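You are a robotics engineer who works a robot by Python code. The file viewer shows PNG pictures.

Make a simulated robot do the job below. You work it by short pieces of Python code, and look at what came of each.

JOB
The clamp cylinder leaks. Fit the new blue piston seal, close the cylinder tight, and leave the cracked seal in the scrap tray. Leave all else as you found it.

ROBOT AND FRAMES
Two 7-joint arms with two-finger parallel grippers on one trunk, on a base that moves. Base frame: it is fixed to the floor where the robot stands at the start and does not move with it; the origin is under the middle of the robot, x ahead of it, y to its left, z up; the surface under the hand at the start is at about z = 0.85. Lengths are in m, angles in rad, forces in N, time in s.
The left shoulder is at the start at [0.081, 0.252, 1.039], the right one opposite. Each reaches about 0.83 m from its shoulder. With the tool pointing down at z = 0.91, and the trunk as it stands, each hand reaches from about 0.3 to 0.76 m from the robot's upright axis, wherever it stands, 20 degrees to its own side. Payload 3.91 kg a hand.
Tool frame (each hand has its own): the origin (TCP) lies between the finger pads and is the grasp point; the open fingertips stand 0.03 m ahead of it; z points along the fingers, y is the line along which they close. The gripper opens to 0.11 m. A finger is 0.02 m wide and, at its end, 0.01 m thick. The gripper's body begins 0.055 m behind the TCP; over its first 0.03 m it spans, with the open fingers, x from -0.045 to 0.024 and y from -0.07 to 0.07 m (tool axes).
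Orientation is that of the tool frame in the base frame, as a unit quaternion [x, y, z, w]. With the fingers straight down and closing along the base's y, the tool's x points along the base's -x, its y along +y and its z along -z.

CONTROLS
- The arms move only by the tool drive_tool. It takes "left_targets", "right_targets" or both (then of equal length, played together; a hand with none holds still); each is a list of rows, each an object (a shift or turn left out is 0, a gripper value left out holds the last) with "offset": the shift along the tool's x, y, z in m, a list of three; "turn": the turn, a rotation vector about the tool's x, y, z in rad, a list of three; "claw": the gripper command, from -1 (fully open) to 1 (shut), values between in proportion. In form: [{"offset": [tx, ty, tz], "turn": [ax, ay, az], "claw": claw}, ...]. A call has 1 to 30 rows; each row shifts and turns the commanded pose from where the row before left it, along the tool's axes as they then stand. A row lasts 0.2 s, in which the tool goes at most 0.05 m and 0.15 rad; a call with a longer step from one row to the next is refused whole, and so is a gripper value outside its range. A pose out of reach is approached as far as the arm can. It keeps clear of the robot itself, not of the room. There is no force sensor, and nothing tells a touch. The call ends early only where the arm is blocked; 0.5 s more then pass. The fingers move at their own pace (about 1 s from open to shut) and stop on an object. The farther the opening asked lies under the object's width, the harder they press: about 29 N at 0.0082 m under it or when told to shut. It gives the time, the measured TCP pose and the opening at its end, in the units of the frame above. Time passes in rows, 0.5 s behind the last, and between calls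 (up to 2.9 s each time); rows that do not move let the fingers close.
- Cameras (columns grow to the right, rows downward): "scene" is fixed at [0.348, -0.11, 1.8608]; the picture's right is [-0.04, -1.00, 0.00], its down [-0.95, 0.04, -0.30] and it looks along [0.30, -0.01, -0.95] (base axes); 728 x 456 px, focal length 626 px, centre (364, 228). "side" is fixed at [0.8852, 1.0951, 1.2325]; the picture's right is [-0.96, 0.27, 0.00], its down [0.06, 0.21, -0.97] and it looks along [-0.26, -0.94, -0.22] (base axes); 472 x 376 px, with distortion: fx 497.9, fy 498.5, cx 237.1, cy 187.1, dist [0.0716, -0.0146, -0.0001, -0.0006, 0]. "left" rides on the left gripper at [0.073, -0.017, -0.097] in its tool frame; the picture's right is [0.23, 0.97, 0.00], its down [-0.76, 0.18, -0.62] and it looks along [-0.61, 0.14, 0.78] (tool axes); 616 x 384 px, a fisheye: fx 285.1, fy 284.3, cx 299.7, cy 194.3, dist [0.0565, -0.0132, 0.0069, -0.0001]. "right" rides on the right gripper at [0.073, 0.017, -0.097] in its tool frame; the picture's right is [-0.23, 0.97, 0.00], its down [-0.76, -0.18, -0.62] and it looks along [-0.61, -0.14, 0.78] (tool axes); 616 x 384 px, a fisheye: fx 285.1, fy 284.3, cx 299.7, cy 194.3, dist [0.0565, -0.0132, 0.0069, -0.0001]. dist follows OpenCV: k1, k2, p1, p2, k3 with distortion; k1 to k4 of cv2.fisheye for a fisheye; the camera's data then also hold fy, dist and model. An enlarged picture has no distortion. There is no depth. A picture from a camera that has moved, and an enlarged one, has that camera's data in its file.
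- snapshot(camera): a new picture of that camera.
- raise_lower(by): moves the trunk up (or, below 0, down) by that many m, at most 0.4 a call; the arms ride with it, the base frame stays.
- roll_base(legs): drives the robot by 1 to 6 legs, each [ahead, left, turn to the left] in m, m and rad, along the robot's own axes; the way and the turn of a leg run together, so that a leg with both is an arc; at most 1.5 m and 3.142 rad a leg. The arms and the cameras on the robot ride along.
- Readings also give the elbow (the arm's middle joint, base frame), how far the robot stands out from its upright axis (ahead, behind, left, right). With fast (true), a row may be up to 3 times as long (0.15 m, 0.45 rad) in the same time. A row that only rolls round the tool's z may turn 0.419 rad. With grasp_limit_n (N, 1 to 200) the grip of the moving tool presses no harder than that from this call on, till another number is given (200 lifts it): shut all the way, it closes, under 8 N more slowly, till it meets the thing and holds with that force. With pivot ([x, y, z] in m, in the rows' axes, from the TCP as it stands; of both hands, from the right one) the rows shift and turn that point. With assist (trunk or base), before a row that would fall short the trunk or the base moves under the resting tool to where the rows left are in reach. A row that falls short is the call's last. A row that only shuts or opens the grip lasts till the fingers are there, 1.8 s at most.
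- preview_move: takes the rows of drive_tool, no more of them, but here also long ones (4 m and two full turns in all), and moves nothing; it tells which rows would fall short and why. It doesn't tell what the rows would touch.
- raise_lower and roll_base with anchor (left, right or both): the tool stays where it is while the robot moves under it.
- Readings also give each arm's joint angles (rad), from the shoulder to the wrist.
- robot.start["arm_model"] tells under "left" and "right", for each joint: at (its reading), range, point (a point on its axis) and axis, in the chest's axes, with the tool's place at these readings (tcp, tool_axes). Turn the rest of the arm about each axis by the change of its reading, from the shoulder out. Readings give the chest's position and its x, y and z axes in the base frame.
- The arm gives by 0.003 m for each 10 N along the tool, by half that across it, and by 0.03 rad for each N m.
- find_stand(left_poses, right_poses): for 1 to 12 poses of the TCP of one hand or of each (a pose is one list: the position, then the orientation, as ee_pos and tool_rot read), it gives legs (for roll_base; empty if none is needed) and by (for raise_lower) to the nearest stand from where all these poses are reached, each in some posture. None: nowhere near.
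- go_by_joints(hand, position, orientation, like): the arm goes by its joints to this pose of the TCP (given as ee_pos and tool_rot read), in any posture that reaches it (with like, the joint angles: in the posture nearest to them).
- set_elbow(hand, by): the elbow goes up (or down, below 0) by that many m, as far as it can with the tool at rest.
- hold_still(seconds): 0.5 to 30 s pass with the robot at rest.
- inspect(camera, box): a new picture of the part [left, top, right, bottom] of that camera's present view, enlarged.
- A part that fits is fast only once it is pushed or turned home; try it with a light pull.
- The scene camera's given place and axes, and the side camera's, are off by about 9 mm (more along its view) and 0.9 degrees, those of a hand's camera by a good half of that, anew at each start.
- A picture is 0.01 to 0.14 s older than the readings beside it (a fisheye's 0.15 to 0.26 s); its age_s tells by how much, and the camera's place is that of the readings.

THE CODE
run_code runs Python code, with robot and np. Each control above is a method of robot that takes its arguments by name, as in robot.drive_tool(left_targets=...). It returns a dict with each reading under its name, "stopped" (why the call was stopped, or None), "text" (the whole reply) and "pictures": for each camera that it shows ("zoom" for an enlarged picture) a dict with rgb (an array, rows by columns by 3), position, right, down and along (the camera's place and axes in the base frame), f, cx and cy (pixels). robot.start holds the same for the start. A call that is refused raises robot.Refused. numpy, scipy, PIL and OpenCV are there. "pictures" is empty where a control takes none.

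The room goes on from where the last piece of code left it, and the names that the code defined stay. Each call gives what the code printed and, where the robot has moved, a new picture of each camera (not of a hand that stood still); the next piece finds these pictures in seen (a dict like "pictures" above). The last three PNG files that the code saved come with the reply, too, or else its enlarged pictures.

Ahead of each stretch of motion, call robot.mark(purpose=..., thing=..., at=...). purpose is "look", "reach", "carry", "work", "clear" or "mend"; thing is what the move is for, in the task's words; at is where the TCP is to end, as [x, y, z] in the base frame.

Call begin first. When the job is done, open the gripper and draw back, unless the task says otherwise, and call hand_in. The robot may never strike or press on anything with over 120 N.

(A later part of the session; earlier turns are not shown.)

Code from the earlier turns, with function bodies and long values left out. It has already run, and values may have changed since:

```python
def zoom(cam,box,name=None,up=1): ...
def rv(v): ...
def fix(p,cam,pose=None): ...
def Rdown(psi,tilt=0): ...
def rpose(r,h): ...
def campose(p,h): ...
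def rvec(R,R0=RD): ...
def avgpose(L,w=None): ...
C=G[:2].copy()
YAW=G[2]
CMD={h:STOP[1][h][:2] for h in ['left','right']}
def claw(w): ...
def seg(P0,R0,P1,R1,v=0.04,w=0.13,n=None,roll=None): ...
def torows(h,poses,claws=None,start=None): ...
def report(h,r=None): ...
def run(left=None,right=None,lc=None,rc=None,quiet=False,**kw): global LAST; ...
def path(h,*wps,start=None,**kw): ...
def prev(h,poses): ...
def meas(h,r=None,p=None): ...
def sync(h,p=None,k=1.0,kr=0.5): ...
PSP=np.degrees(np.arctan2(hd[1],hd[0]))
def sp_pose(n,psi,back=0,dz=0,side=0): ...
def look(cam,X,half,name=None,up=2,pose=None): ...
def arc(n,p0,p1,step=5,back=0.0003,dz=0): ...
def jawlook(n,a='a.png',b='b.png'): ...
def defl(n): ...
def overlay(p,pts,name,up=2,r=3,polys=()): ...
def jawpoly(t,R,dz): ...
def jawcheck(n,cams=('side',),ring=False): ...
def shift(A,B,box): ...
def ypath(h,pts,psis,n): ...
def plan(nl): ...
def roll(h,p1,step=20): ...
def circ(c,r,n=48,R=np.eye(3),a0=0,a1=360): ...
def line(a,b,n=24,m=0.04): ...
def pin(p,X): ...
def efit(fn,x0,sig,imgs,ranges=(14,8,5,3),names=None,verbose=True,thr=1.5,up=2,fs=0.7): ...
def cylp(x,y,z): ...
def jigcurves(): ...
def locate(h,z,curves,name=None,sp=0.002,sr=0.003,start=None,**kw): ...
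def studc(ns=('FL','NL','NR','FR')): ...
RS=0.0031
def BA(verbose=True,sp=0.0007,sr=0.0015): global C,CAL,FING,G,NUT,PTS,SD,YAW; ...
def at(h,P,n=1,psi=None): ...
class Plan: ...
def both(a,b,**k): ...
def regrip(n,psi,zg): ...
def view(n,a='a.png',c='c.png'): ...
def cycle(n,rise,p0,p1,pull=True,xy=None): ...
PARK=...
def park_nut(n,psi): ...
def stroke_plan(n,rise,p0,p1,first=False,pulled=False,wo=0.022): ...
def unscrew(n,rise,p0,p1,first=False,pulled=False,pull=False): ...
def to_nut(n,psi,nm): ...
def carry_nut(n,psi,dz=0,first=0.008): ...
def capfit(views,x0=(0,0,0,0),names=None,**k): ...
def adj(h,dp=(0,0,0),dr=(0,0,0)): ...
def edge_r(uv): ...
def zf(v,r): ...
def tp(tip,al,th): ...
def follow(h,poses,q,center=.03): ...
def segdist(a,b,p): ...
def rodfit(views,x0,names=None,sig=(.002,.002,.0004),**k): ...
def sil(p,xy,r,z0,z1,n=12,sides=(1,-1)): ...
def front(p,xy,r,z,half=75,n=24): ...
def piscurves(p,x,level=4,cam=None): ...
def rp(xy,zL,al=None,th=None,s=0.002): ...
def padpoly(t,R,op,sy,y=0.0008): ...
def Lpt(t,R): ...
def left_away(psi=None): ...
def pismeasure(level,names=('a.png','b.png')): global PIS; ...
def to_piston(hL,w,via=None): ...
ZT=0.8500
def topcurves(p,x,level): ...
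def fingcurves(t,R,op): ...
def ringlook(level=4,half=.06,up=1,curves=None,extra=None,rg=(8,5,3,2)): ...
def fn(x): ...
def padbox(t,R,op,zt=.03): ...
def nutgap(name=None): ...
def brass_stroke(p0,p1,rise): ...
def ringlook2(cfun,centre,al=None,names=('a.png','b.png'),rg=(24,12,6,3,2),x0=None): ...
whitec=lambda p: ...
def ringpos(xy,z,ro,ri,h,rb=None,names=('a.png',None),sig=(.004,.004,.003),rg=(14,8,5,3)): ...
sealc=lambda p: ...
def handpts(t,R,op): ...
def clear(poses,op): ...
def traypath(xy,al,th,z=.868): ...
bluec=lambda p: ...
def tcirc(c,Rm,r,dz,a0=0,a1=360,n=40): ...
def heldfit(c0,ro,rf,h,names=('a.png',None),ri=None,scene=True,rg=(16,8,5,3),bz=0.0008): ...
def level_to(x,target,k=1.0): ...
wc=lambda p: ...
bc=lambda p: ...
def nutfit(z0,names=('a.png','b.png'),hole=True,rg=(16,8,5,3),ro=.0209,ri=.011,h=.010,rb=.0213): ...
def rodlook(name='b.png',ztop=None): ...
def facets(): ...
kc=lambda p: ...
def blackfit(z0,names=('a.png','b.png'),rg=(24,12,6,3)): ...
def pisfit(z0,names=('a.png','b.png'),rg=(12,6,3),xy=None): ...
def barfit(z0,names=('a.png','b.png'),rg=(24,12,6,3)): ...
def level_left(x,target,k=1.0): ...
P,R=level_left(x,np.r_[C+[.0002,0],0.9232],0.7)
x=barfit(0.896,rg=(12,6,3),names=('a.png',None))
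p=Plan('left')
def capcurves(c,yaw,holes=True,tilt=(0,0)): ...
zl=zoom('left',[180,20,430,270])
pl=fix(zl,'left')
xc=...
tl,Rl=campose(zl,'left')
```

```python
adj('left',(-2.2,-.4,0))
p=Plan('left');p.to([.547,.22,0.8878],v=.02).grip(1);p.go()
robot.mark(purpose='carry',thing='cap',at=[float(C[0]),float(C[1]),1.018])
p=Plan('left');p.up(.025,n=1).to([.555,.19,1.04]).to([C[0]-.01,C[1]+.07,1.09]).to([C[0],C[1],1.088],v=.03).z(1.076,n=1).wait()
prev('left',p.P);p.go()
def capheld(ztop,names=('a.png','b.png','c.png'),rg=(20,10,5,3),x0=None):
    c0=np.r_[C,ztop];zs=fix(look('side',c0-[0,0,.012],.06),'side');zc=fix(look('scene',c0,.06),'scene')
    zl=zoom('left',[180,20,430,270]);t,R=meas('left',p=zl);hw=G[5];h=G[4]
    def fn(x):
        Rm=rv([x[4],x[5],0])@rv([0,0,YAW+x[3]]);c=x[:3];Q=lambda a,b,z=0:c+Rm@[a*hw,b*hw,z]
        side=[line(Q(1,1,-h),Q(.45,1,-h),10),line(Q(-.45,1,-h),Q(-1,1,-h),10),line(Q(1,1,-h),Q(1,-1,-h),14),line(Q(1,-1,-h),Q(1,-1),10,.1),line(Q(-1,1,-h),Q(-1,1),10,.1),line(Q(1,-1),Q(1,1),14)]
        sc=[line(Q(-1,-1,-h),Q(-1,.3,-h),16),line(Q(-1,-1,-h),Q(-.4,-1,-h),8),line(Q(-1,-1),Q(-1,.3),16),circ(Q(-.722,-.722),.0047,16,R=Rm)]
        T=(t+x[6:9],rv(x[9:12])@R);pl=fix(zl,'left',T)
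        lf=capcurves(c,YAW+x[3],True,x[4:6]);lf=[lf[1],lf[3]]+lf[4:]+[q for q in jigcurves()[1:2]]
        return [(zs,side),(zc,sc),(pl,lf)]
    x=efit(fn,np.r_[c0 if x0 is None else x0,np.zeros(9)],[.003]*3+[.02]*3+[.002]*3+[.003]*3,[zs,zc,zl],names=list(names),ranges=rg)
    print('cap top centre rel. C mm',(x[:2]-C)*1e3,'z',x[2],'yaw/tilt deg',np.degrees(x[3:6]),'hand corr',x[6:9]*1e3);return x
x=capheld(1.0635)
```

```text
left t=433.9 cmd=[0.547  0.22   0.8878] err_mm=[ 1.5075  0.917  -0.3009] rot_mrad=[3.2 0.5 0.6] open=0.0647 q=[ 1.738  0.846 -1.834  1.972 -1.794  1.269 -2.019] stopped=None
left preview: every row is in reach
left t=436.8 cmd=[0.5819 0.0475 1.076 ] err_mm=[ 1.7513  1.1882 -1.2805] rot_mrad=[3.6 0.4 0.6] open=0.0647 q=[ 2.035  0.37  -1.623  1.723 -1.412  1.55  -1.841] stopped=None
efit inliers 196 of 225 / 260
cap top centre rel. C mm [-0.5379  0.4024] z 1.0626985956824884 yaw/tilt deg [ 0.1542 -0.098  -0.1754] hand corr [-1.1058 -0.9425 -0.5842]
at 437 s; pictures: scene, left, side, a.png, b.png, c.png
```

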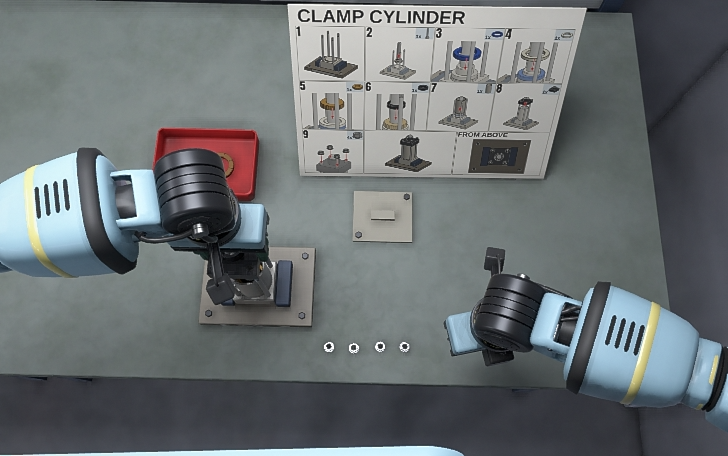

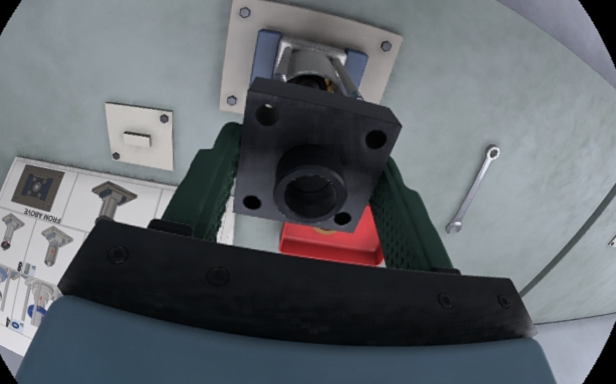

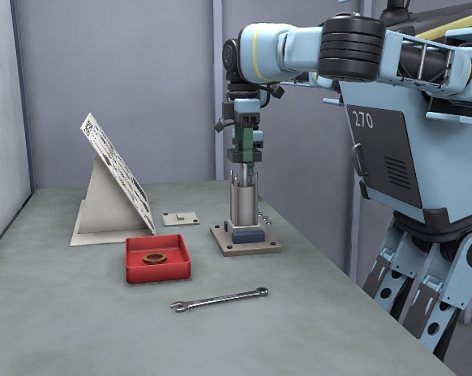

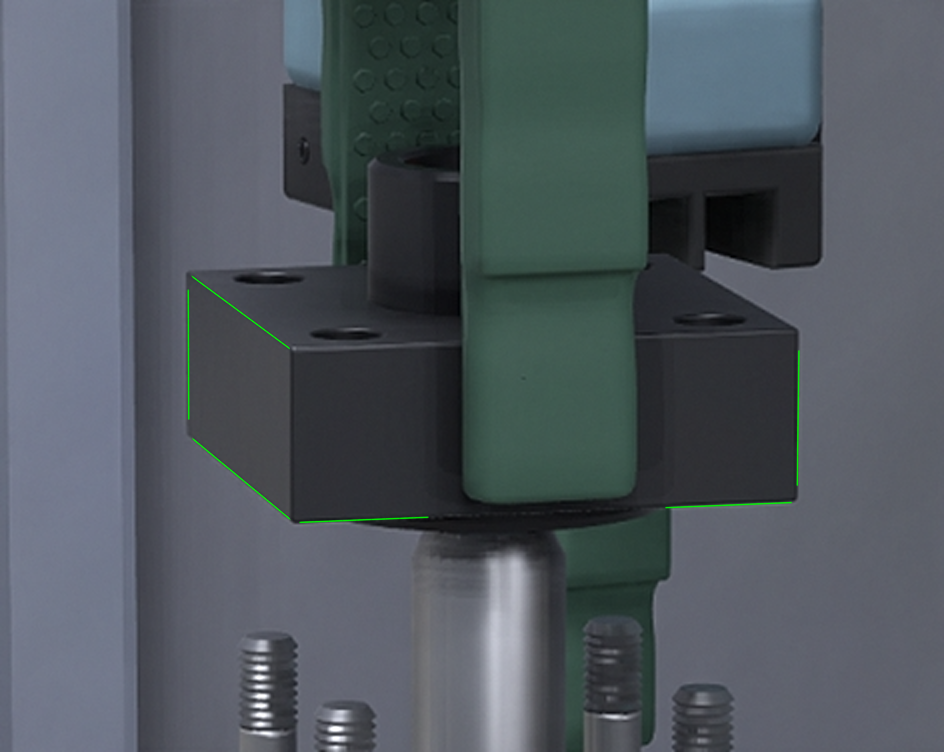

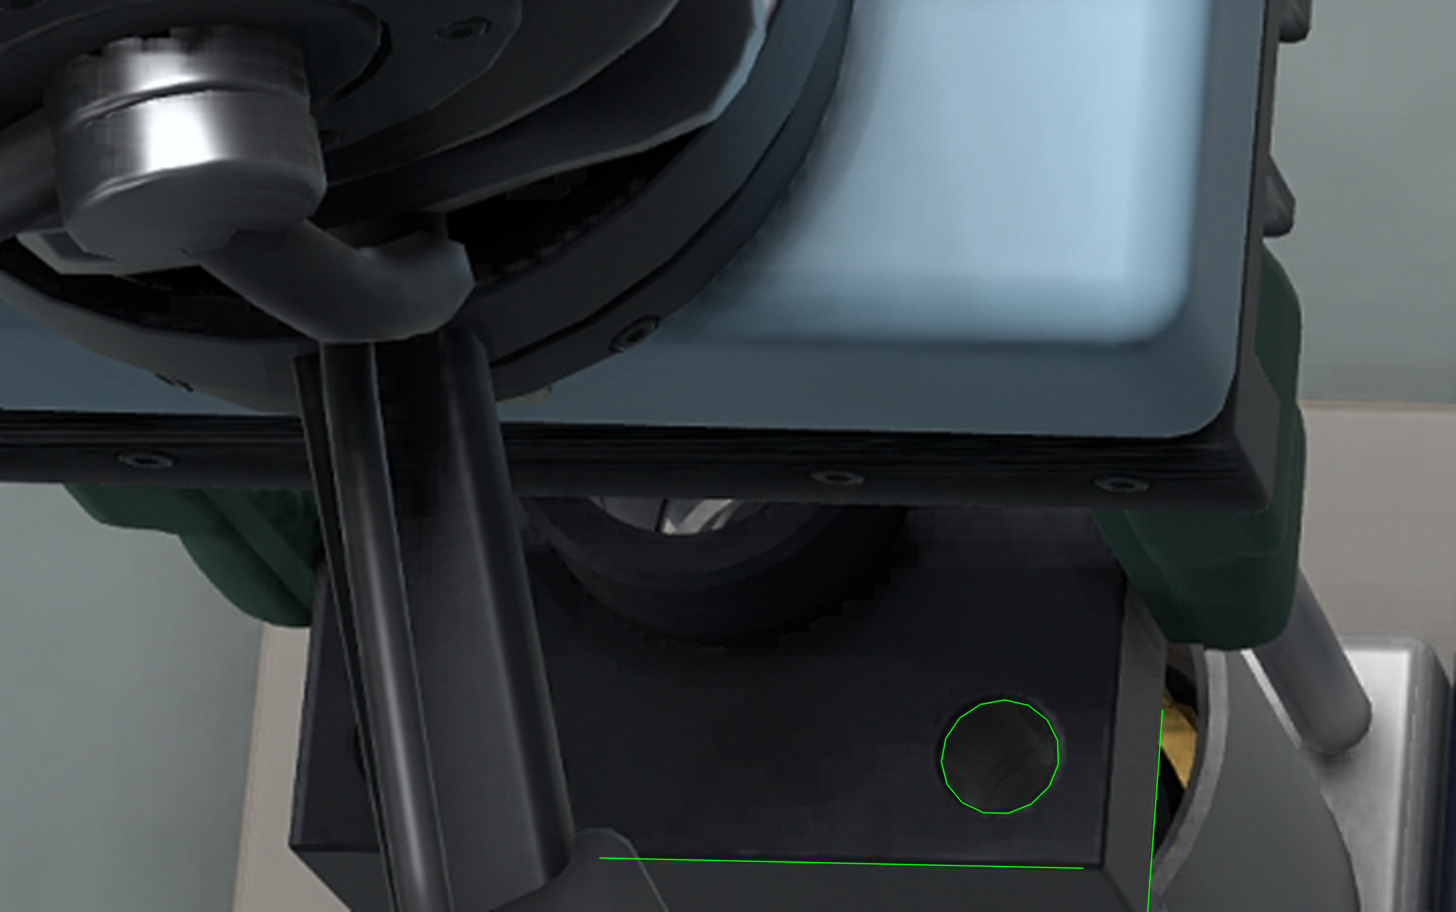

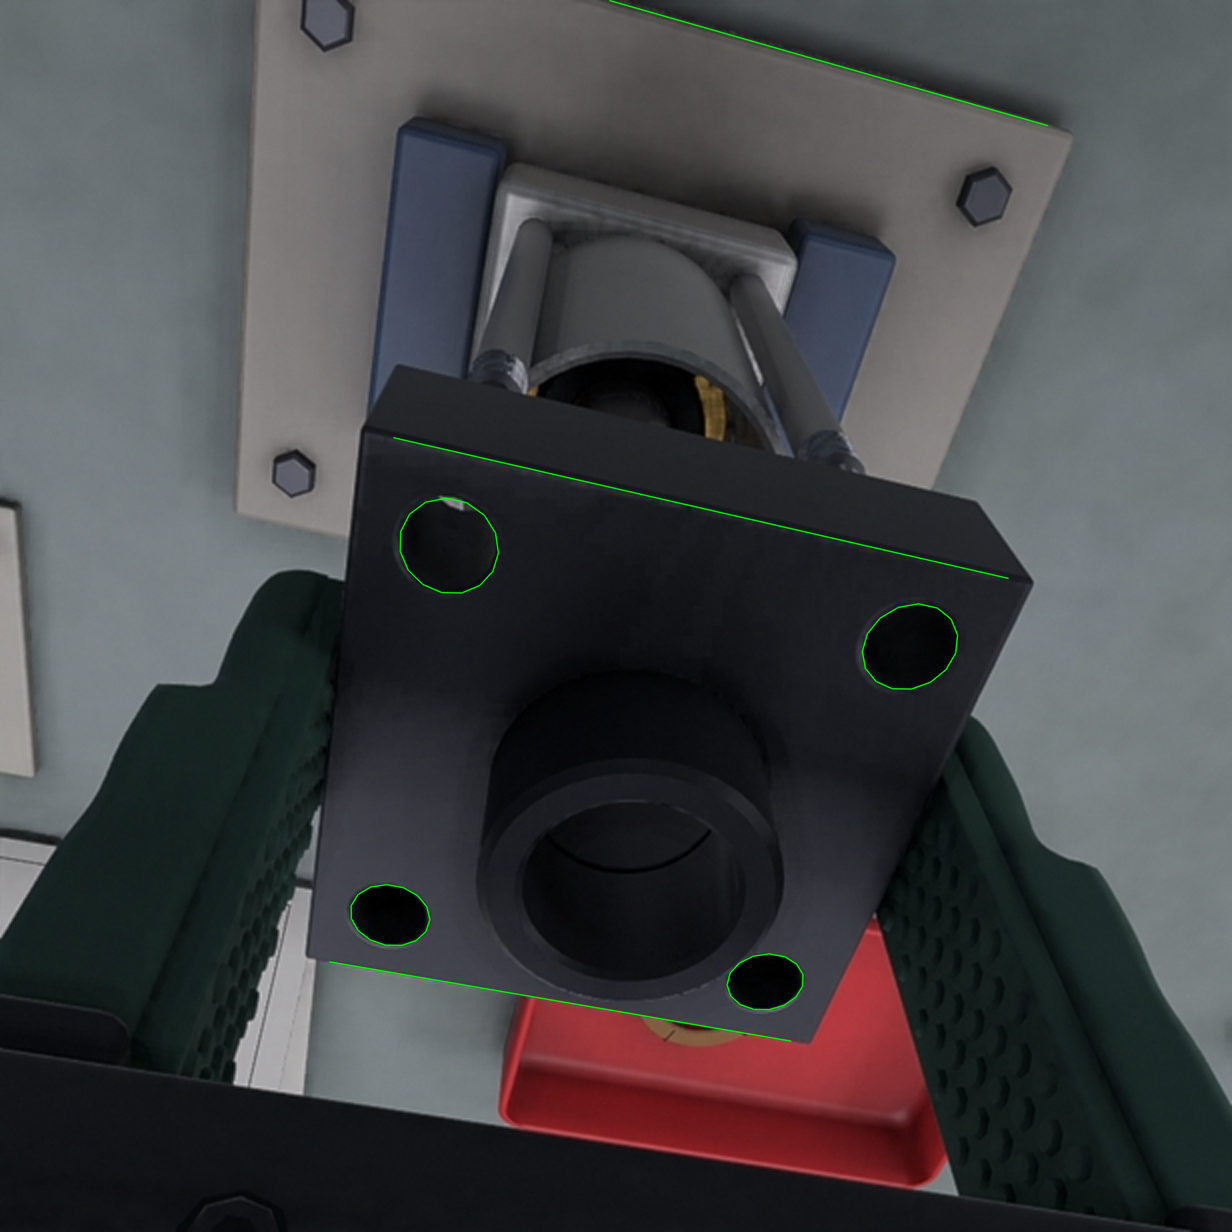

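```python
def cap_to(x,ztop,k=1.0):
    P,R=CMD['left'];Rc_=rv([-k*x[4],-k*x[5],-k*x[3]]);return np.r_[C,ztop]+Rc_@(P-x[:3]),Rc_@R
P,R=cap_to(x,1.0565,.7)
p=Plan('left');p.to(P,R,n=2).up(-.0165,n=3).wait();p.go()
x=capheld(1.040,rg=(10,5,3))
```

```text
left t=438.1 cmd=[0.5825 0.0471 1.0533] err_mm=[ 0.9571  0.9137 -0.9005] rot_mrad=[2.2 0.2 2.3] open=0.0647 q=[ 1.998  0.368 -1.644  1.724 -1.449  1.52  -1.841] stopped=None
efit inliers 196 of 227 / 260
cap top centre rel. C mm [ 0.8575 -0.0207] z 1.0404455991038553 yaw/tilt deg [ 0.2013 -0.0373  0.0592] hand corr [ 0.1991 -0.952  -1.5893]
at 438 s; pictures: scene, left, side, a.png, b.png, c.png
```

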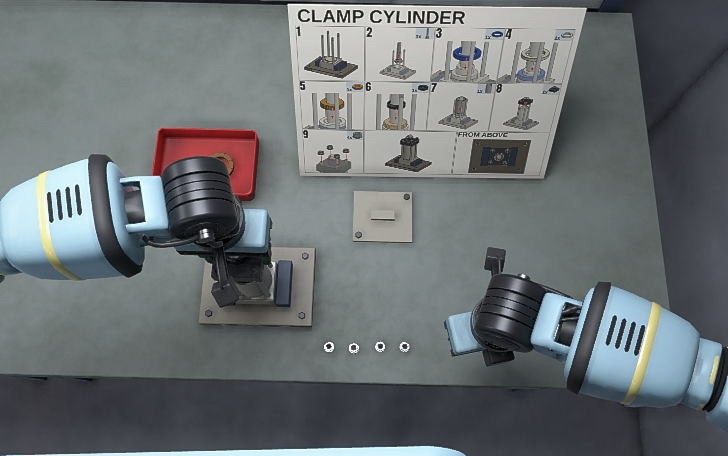

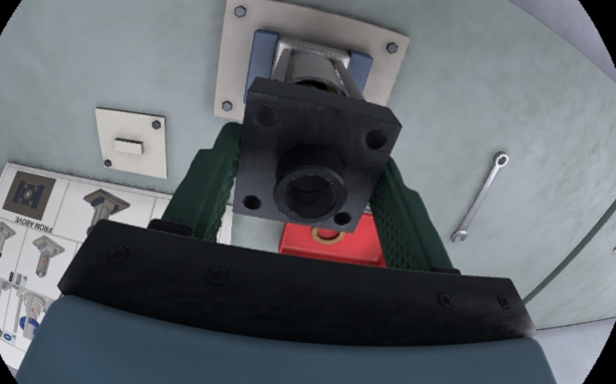

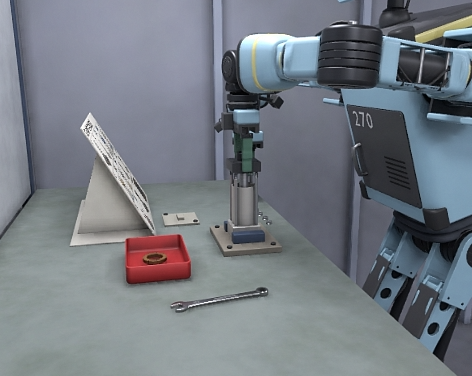

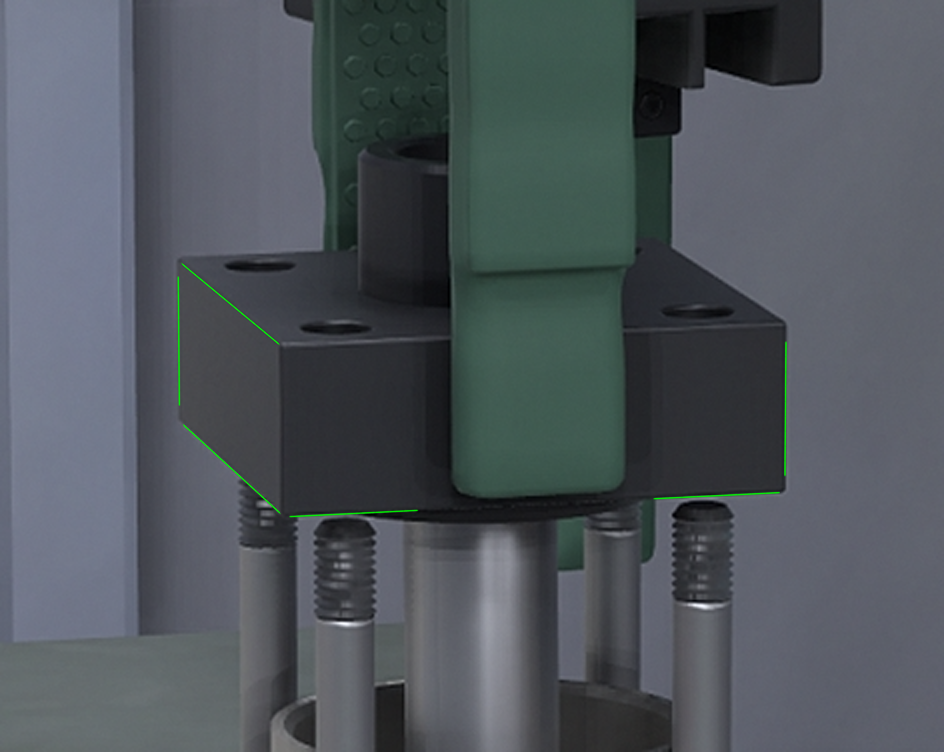

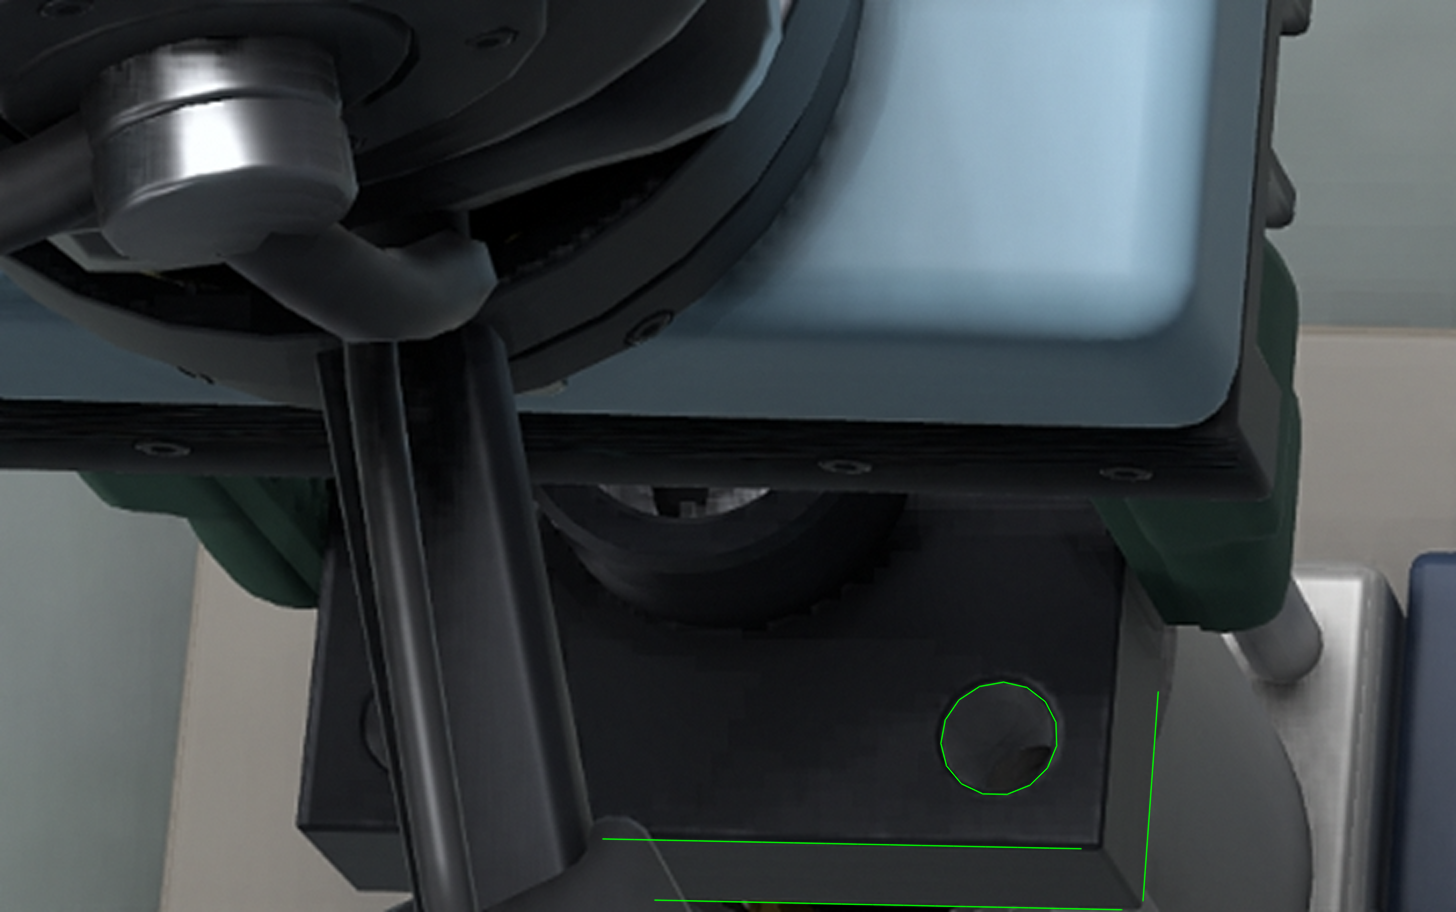

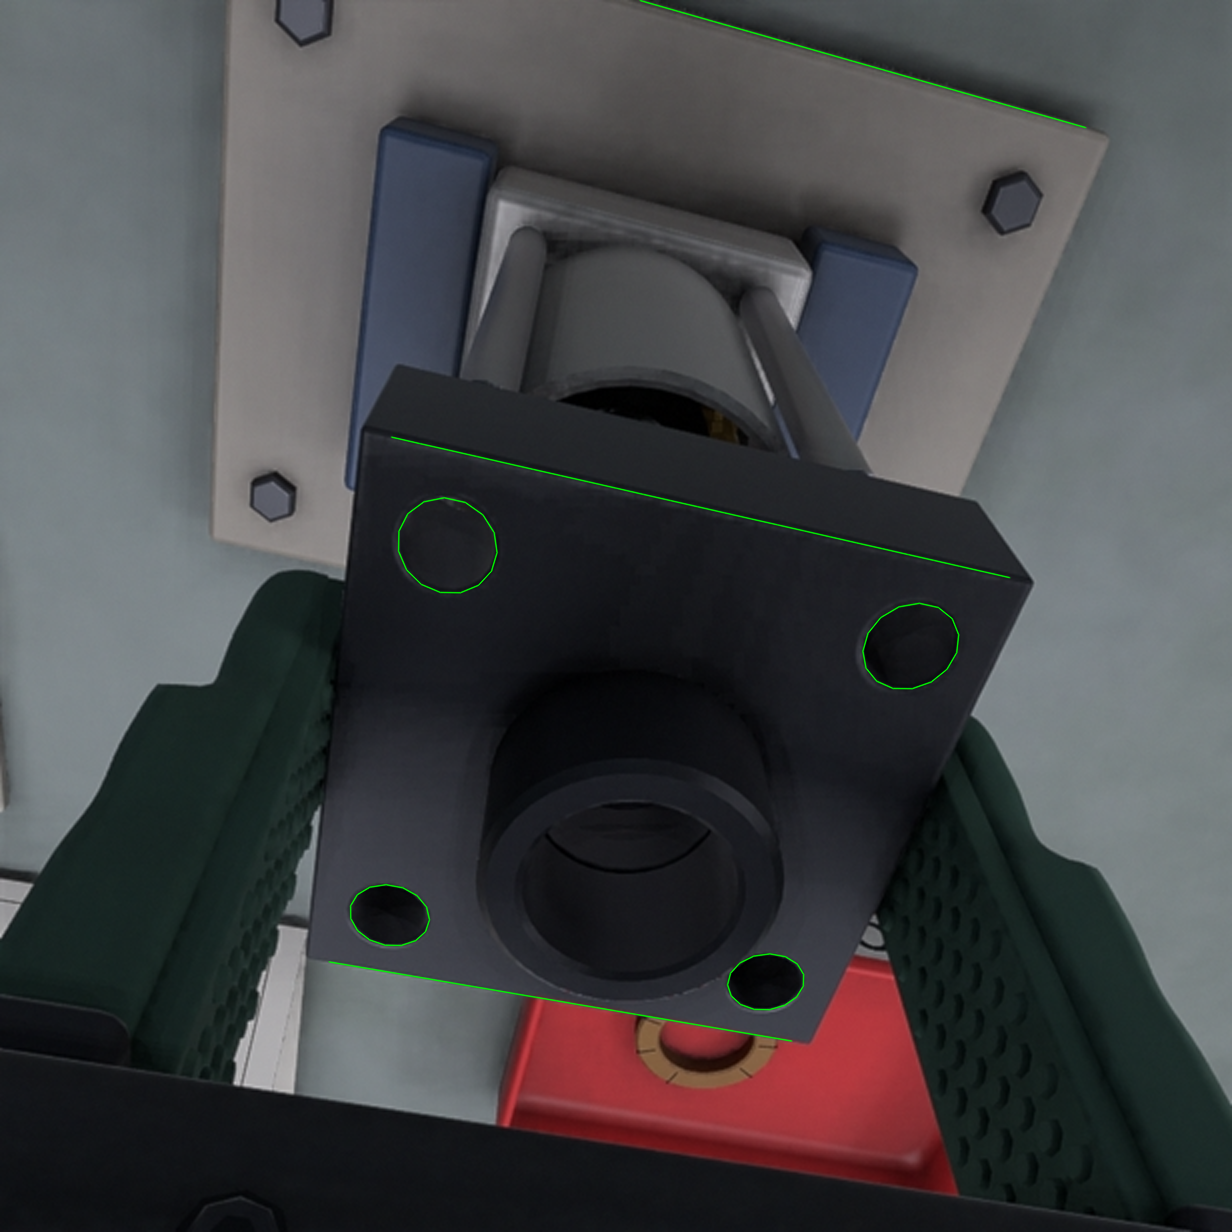

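```python
P,R=cap_to(x,1.0385,.7)
robot.mark(purpose='work',thing='cap',at=[float(C[0]),float(C[1]),1.017])
p=Plan('left');p.to(P,R,n=1).up(-.007,n=3).wait();p.go()
x=capheld(1.0315,rg=(10,5,3),names=(None,None,None))
assert x[2]<1.0335
P,R=cap_to(x,1.0105,.5)
p=Plan('left');p.to(P,R,n=4).up(-.0085,n=3).wait();p.go()
x=capheld(1.0057,rg=(10,5,3),names=('a.png',None,'c.png'))
look('side',np.r_[C,.985],.05,'b.png');None
```

```text
left t=439.5 cmd=[0.5816 0.0471 1.0444] err_mm=[ 2.5362  1.245  -1.2824] rot_mrad=[1.8 1.  4.7] open=0.0647 q=[ 1.984  0.37  -1.653  1.728 -1.464  1.508 -1.84 ] stopped=None
efit inliers 190 of 223 / 260
cap top centre rel. C mm [0.4694 0.4247] z 1.0314410398807181 yaw/tilt deg [0.1414 0.0824 0.1035] hand corr [-0.67  -0.423 -1.163]
left t=441.5 cmd=[0.5811 0.0467 1.0149] err_mm=[1.4102 1.5982 3.1121] rot_mrad=[ 2.4 -0.3  6.3] open=0.0647 q=[ 1.955  0.367 -1.693  1.73  -1.501  1.461 -1.834] stopped=None
efit inliers 153 of 208 / 260
cap top centre rel. C mm [-0.5208  0.2932] z 1.0052064143915462 yaw/tilt deg [0.1079 0.2514 0.0555] hand corr [-0.186   0.321  -1.5386]
at 441 s; pictures: scene, left, side, a.png, c.png, b.png
```

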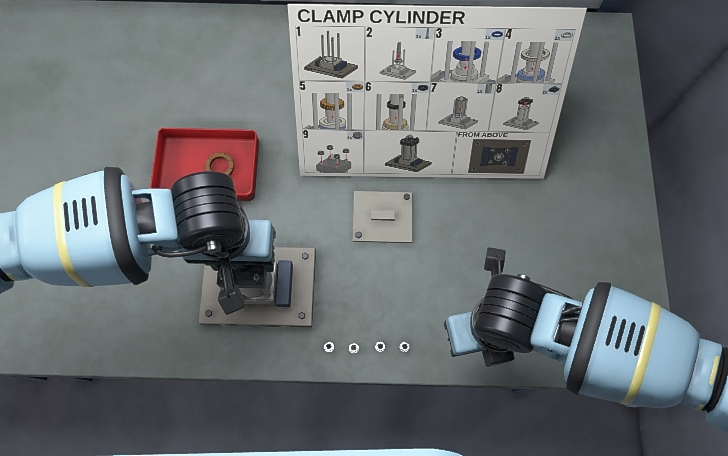

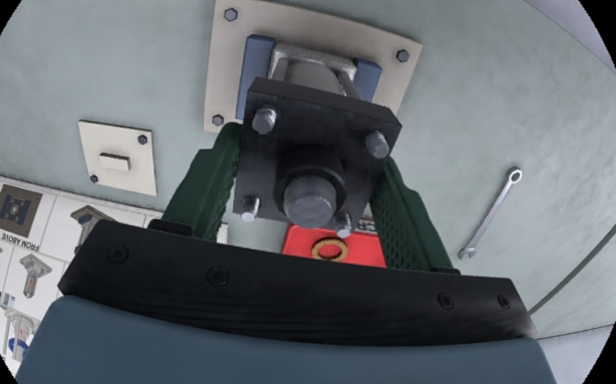

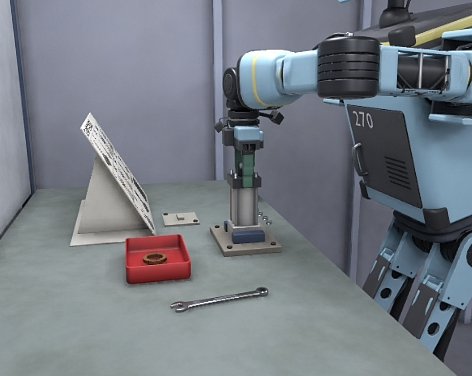

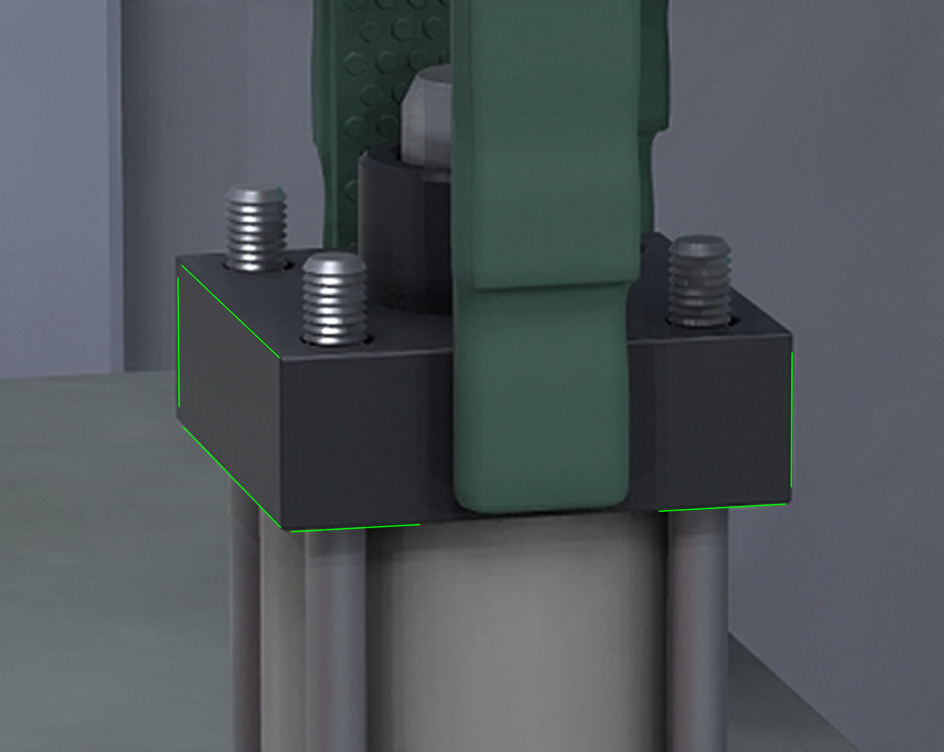

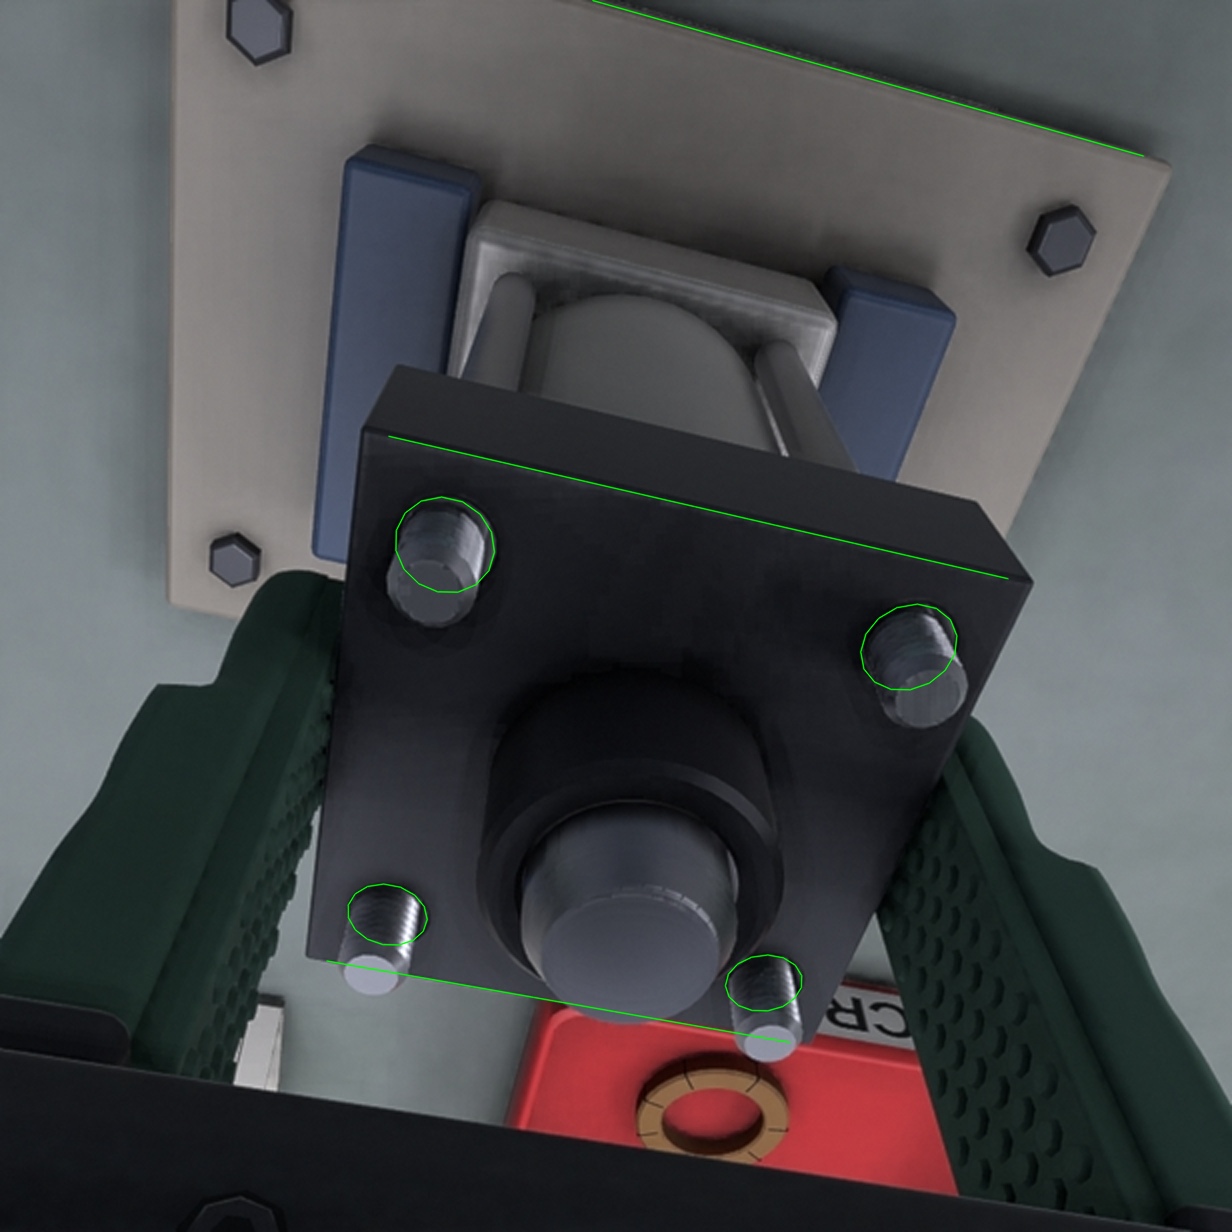

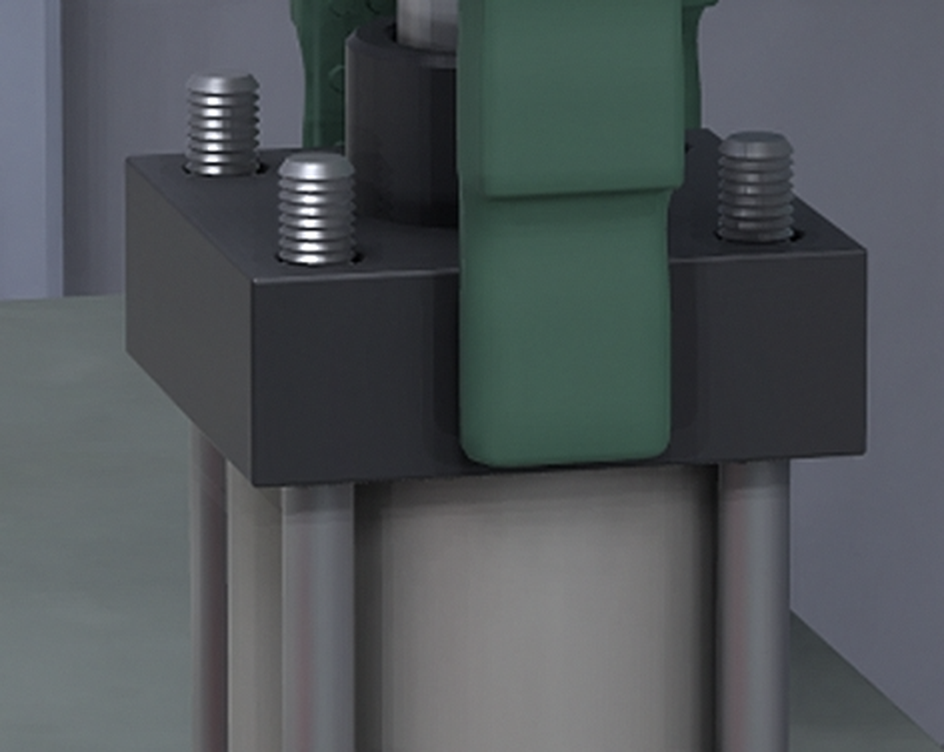

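```python
print(RS,PTS.keys())
p=Plan('left');p.up(.003,n=1,c=claw(.084)).grip(claw(.084));p.go()
zc=fix(look('scene',[.48,-.125,.858],.10),'scene')
NP={}
for n in PARK:
    NP[n]=efit(lambda x:[(zc,[circ([x[0],x[1],ZT+.0085],.0040,20)])],PARK[n],(.003,.003),[zc],verbose=False,ranges=(10,6,3))
print(NP)
overlay(zc,[],'a.png',2,polys=[circ([*NP[n],ZT+.0085],.004,20) for n in NP])
SPW=np.array([0.677,0.3305,0.93])
a=Plan('left');a.z(1.072,v=.03).to([C[0]+.03,C[1]+.11,1.07],c=claw(.032)).yaw_to(SPW,PSP).wait()
b=Plan('right');b.yaw_to([*PARK['NR'],0.93],180,c=claw(.024),v=.02).z(0.897,n=2).wait()
prev('left',a.P);prev('right',b.P)
robot.mark(purpose='reach',thing='first nut',at=[*map(float,PARK['NR']),0.8825])
both(a,b)
zr=zoom('right',[255,110,355,210],'b.png',2)
look('side',np.r_[C,.985],.06,'c.png');None
```

```text
0.0031 dict_keys(['cFL', 'bFL', 'sFL', 'jFL', 'cFR', 'bFR', 'sFR', 'jFR', 'cNL', 'bNL', 'sNL', 'jNL', 'cNR', 'bNR', 'sNR', 'jNR', 'rod', 'kNL', 'kFR'])
left t=442.0 cmd=[0.5811 0.0467 1.0179] err_mm=[1.4183 1.2998 0.3466] rot_mrad=[ 4.1 -0.5 -2.1] open=0.0836 q=[ 1.957  0.367 -1.693  1.733 -1.501  1.461 -1.841] stopped=None
{'NR': array([ 0.4787, -0.185 ]), 'FR': array([ 0.48  , -0.1464]), 'NL': array([ 0.4783, -0.1053]), 'FL': array([ 0.4816, -0.0659])}
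left preview: every row is in reach
right preview: every row is in reach
left t=444.9 cmd=[0.677  0.3305 0.93  ] err_mm=[ 0.9929  0.8138 -0.7537] rot_mrad=[ 4.5 -1.3  2.9] open=0.0323 q=[ 1.78   0.834 -1.721  1.422 -1.59   1.346 -2.48 ] stopped=None
right t=444.9 cmd=[ 0.48  -0.185  0.897] err_mm=[0.5431 0.5    1.3686] rot_mrad=[-3.6  0.   2.2] open=0.0241 q=[ 1.885  0.763 -2.033  2.203  1.3   -1.206 -1.66 ] stopped=None
at 445 s; pictures: scene, right, left, side, a.png, b.png, c.png
```

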